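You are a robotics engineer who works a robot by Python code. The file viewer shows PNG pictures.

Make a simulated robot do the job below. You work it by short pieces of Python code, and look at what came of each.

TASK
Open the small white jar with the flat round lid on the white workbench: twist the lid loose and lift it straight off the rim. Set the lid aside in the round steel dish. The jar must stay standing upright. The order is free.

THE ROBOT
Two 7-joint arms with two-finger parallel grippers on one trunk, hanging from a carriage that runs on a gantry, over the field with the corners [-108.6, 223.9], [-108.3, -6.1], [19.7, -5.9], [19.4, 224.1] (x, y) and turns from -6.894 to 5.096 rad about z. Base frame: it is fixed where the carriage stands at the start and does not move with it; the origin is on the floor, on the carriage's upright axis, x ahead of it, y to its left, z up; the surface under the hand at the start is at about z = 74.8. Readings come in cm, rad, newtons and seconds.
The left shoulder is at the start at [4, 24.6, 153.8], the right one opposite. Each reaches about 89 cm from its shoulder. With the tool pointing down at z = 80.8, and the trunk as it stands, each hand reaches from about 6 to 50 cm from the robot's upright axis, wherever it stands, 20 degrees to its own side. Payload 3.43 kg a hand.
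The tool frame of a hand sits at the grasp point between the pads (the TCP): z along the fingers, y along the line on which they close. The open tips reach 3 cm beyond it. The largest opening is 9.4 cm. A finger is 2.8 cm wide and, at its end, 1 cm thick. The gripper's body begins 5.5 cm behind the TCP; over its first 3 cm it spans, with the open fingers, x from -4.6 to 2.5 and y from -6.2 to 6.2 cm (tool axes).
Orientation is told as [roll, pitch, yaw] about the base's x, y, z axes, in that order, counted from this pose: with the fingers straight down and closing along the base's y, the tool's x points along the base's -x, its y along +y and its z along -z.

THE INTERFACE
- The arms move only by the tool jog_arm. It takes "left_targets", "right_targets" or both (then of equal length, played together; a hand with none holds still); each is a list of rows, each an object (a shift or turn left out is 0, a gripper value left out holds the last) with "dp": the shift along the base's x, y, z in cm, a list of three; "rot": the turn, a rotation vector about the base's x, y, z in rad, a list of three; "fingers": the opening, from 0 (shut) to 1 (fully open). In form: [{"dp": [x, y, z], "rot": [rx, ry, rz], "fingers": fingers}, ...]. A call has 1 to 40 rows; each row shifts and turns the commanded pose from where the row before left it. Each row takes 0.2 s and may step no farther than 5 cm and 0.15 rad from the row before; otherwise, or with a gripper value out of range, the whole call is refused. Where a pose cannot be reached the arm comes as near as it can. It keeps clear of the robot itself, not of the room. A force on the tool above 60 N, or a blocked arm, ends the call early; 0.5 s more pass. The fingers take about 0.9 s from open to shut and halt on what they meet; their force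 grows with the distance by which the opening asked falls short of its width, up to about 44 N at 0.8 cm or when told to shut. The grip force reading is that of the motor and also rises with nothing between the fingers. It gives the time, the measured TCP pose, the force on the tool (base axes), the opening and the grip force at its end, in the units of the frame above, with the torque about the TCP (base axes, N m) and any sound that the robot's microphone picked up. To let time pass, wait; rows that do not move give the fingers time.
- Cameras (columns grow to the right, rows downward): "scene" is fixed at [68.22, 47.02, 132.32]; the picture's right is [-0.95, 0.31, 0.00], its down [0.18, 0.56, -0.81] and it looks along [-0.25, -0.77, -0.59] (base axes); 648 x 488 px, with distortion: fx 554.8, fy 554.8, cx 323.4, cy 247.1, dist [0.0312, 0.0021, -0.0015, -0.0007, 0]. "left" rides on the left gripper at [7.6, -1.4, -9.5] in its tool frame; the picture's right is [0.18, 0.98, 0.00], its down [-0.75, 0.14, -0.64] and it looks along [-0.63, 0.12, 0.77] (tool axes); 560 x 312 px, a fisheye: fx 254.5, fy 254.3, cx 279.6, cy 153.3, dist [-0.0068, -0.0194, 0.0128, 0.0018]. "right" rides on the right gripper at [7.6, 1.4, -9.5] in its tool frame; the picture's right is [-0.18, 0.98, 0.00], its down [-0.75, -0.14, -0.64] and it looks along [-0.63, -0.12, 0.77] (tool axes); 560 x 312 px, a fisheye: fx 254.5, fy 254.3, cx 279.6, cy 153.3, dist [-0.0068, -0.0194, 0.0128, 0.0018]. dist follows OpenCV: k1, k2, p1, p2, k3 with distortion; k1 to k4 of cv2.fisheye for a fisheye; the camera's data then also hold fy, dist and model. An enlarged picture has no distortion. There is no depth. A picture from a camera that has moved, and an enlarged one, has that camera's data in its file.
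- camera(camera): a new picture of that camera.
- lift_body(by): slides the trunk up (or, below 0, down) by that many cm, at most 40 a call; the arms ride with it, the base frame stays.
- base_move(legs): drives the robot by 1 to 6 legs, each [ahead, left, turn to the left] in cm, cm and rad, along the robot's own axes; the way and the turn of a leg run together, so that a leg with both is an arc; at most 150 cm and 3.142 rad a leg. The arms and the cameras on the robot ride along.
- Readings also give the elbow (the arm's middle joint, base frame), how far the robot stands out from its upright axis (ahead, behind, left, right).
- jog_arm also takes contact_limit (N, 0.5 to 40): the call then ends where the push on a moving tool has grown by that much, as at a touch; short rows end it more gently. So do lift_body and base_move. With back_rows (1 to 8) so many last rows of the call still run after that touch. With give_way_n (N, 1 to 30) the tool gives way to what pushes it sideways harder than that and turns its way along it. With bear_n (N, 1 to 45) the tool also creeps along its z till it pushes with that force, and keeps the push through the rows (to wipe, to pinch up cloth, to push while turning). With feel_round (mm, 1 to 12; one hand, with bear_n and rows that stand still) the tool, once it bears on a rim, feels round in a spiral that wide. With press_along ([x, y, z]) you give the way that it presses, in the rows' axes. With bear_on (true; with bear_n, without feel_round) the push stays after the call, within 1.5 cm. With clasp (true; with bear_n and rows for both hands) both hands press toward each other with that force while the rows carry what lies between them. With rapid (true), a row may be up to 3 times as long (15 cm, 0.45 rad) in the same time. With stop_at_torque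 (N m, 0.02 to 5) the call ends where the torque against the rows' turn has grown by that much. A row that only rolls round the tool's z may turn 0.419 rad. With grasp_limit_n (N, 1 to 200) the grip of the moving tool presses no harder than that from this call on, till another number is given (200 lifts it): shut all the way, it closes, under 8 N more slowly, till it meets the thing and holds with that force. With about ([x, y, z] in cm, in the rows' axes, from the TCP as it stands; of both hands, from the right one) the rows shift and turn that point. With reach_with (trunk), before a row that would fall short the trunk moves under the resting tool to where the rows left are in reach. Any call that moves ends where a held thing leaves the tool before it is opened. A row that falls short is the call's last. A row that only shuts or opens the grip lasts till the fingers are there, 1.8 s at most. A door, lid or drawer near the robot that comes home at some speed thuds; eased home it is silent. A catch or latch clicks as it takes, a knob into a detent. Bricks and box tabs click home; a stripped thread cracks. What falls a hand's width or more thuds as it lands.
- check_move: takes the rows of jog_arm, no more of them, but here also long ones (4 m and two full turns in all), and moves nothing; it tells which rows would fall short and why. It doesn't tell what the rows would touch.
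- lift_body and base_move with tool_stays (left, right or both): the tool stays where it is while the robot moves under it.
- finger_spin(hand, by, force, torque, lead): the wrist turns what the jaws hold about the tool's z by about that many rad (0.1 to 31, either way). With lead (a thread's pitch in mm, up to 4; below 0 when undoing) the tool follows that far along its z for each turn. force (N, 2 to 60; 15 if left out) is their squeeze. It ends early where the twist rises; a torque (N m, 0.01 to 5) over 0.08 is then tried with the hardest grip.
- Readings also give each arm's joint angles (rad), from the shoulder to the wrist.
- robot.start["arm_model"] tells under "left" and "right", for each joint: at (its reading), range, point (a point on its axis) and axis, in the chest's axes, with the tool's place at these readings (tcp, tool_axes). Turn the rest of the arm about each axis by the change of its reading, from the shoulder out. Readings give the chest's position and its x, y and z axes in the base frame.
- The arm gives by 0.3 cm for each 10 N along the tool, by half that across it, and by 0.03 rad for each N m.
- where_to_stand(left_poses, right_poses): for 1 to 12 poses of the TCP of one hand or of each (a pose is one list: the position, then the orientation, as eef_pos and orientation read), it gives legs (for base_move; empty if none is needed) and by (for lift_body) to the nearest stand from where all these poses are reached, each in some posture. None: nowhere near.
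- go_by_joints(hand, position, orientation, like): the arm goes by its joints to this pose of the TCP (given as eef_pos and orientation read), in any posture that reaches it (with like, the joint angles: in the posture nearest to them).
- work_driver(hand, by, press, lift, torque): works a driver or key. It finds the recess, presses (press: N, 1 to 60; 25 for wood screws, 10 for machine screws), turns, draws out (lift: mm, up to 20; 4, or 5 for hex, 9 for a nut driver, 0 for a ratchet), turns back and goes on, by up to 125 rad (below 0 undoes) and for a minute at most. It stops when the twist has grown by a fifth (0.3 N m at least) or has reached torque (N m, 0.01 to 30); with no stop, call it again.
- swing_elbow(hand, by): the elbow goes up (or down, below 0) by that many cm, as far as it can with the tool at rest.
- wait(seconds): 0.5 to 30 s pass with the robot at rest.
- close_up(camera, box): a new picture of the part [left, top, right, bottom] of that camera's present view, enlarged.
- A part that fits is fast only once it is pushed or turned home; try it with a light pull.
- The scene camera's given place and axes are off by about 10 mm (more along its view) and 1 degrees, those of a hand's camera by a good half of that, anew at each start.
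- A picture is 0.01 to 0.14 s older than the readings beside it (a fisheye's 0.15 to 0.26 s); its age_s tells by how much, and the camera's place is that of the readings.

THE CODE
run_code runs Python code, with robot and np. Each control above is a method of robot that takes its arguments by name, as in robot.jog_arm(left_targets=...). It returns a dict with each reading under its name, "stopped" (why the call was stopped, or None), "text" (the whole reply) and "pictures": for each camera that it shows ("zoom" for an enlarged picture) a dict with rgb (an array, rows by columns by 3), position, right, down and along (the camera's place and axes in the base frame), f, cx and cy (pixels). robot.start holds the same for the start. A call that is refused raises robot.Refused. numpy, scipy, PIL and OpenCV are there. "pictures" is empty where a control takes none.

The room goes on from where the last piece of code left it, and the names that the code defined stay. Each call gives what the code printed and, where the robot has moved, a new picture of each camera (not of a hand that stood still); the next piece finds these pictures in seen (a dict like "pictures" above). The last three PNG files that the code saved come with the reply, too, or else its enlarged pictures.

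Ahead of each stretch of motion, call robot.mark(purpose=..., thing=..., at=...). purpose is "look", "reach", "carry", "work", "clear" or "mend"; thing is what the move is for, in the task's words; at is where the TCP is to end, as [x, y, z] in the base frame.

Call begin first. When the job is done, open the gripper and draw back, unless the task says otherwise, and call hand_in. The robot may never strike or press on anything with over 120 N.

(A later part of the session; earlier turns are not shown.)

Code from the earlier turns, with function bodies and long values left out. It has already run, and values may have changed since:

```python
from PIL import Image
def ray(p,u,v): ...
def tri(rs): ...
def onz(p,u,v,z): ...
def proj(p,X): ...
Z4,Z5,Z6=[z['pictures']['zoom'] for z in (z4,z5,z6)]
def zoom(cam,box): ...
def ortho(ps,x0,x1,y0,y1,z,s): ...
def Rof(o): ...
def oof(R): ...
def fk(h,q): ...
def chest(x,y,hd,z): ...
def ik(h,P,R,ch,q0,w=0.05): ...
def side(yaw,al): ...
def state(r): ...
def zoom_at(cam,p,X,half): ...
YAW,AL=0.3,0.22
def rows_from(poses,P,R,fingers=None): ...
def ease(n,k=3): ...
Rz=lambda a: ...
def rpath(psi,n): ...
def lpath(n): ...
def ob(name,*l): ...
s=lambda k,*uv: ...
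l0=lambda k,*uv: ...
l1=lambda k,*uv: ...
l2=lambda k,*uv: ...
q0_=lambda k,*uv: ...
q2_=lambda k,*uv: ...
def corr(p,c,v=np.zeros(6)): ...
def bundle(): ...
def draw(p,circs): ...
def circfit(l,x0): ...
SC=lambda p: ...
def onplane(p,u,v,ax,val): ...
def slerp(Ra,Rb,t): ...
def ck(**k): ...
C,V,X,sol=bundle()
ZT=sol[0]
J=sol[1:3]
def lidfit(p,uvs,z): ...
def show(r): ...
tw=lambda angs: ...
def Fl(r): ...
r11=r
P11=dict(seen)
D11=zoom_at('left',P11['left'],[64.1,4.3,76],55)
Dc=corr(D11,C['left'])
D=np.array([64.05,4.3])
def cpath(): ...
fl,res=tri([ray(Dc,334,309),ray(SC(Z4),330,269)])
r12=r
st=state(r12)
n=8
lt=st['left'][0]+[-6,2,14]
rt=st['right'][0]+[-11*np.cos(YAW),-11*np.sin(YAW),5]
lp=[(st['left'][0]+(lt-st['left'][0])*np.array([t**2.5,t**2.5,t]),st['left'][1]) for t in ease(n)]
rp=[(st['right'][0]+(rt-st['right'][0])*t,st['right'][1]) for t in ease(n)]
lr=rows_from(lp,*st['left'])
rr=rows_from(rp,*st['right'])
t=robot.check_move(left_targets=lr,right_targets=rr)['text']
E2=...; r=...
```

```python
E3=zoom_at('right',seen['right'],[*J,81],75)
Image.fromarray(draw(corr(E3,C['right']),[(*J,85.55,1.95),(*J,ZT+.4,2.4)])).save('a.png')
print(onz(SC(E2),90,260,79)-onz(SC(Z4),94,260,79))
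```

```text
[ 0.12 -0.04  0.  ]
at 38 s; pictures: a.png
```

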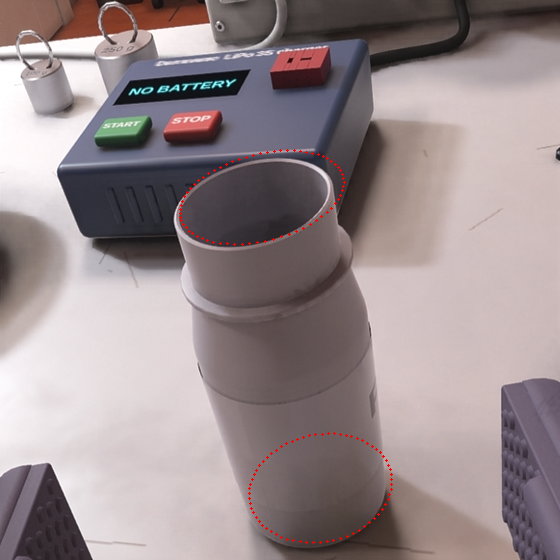

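Request:
hand_in()

```text
Handed in.
```

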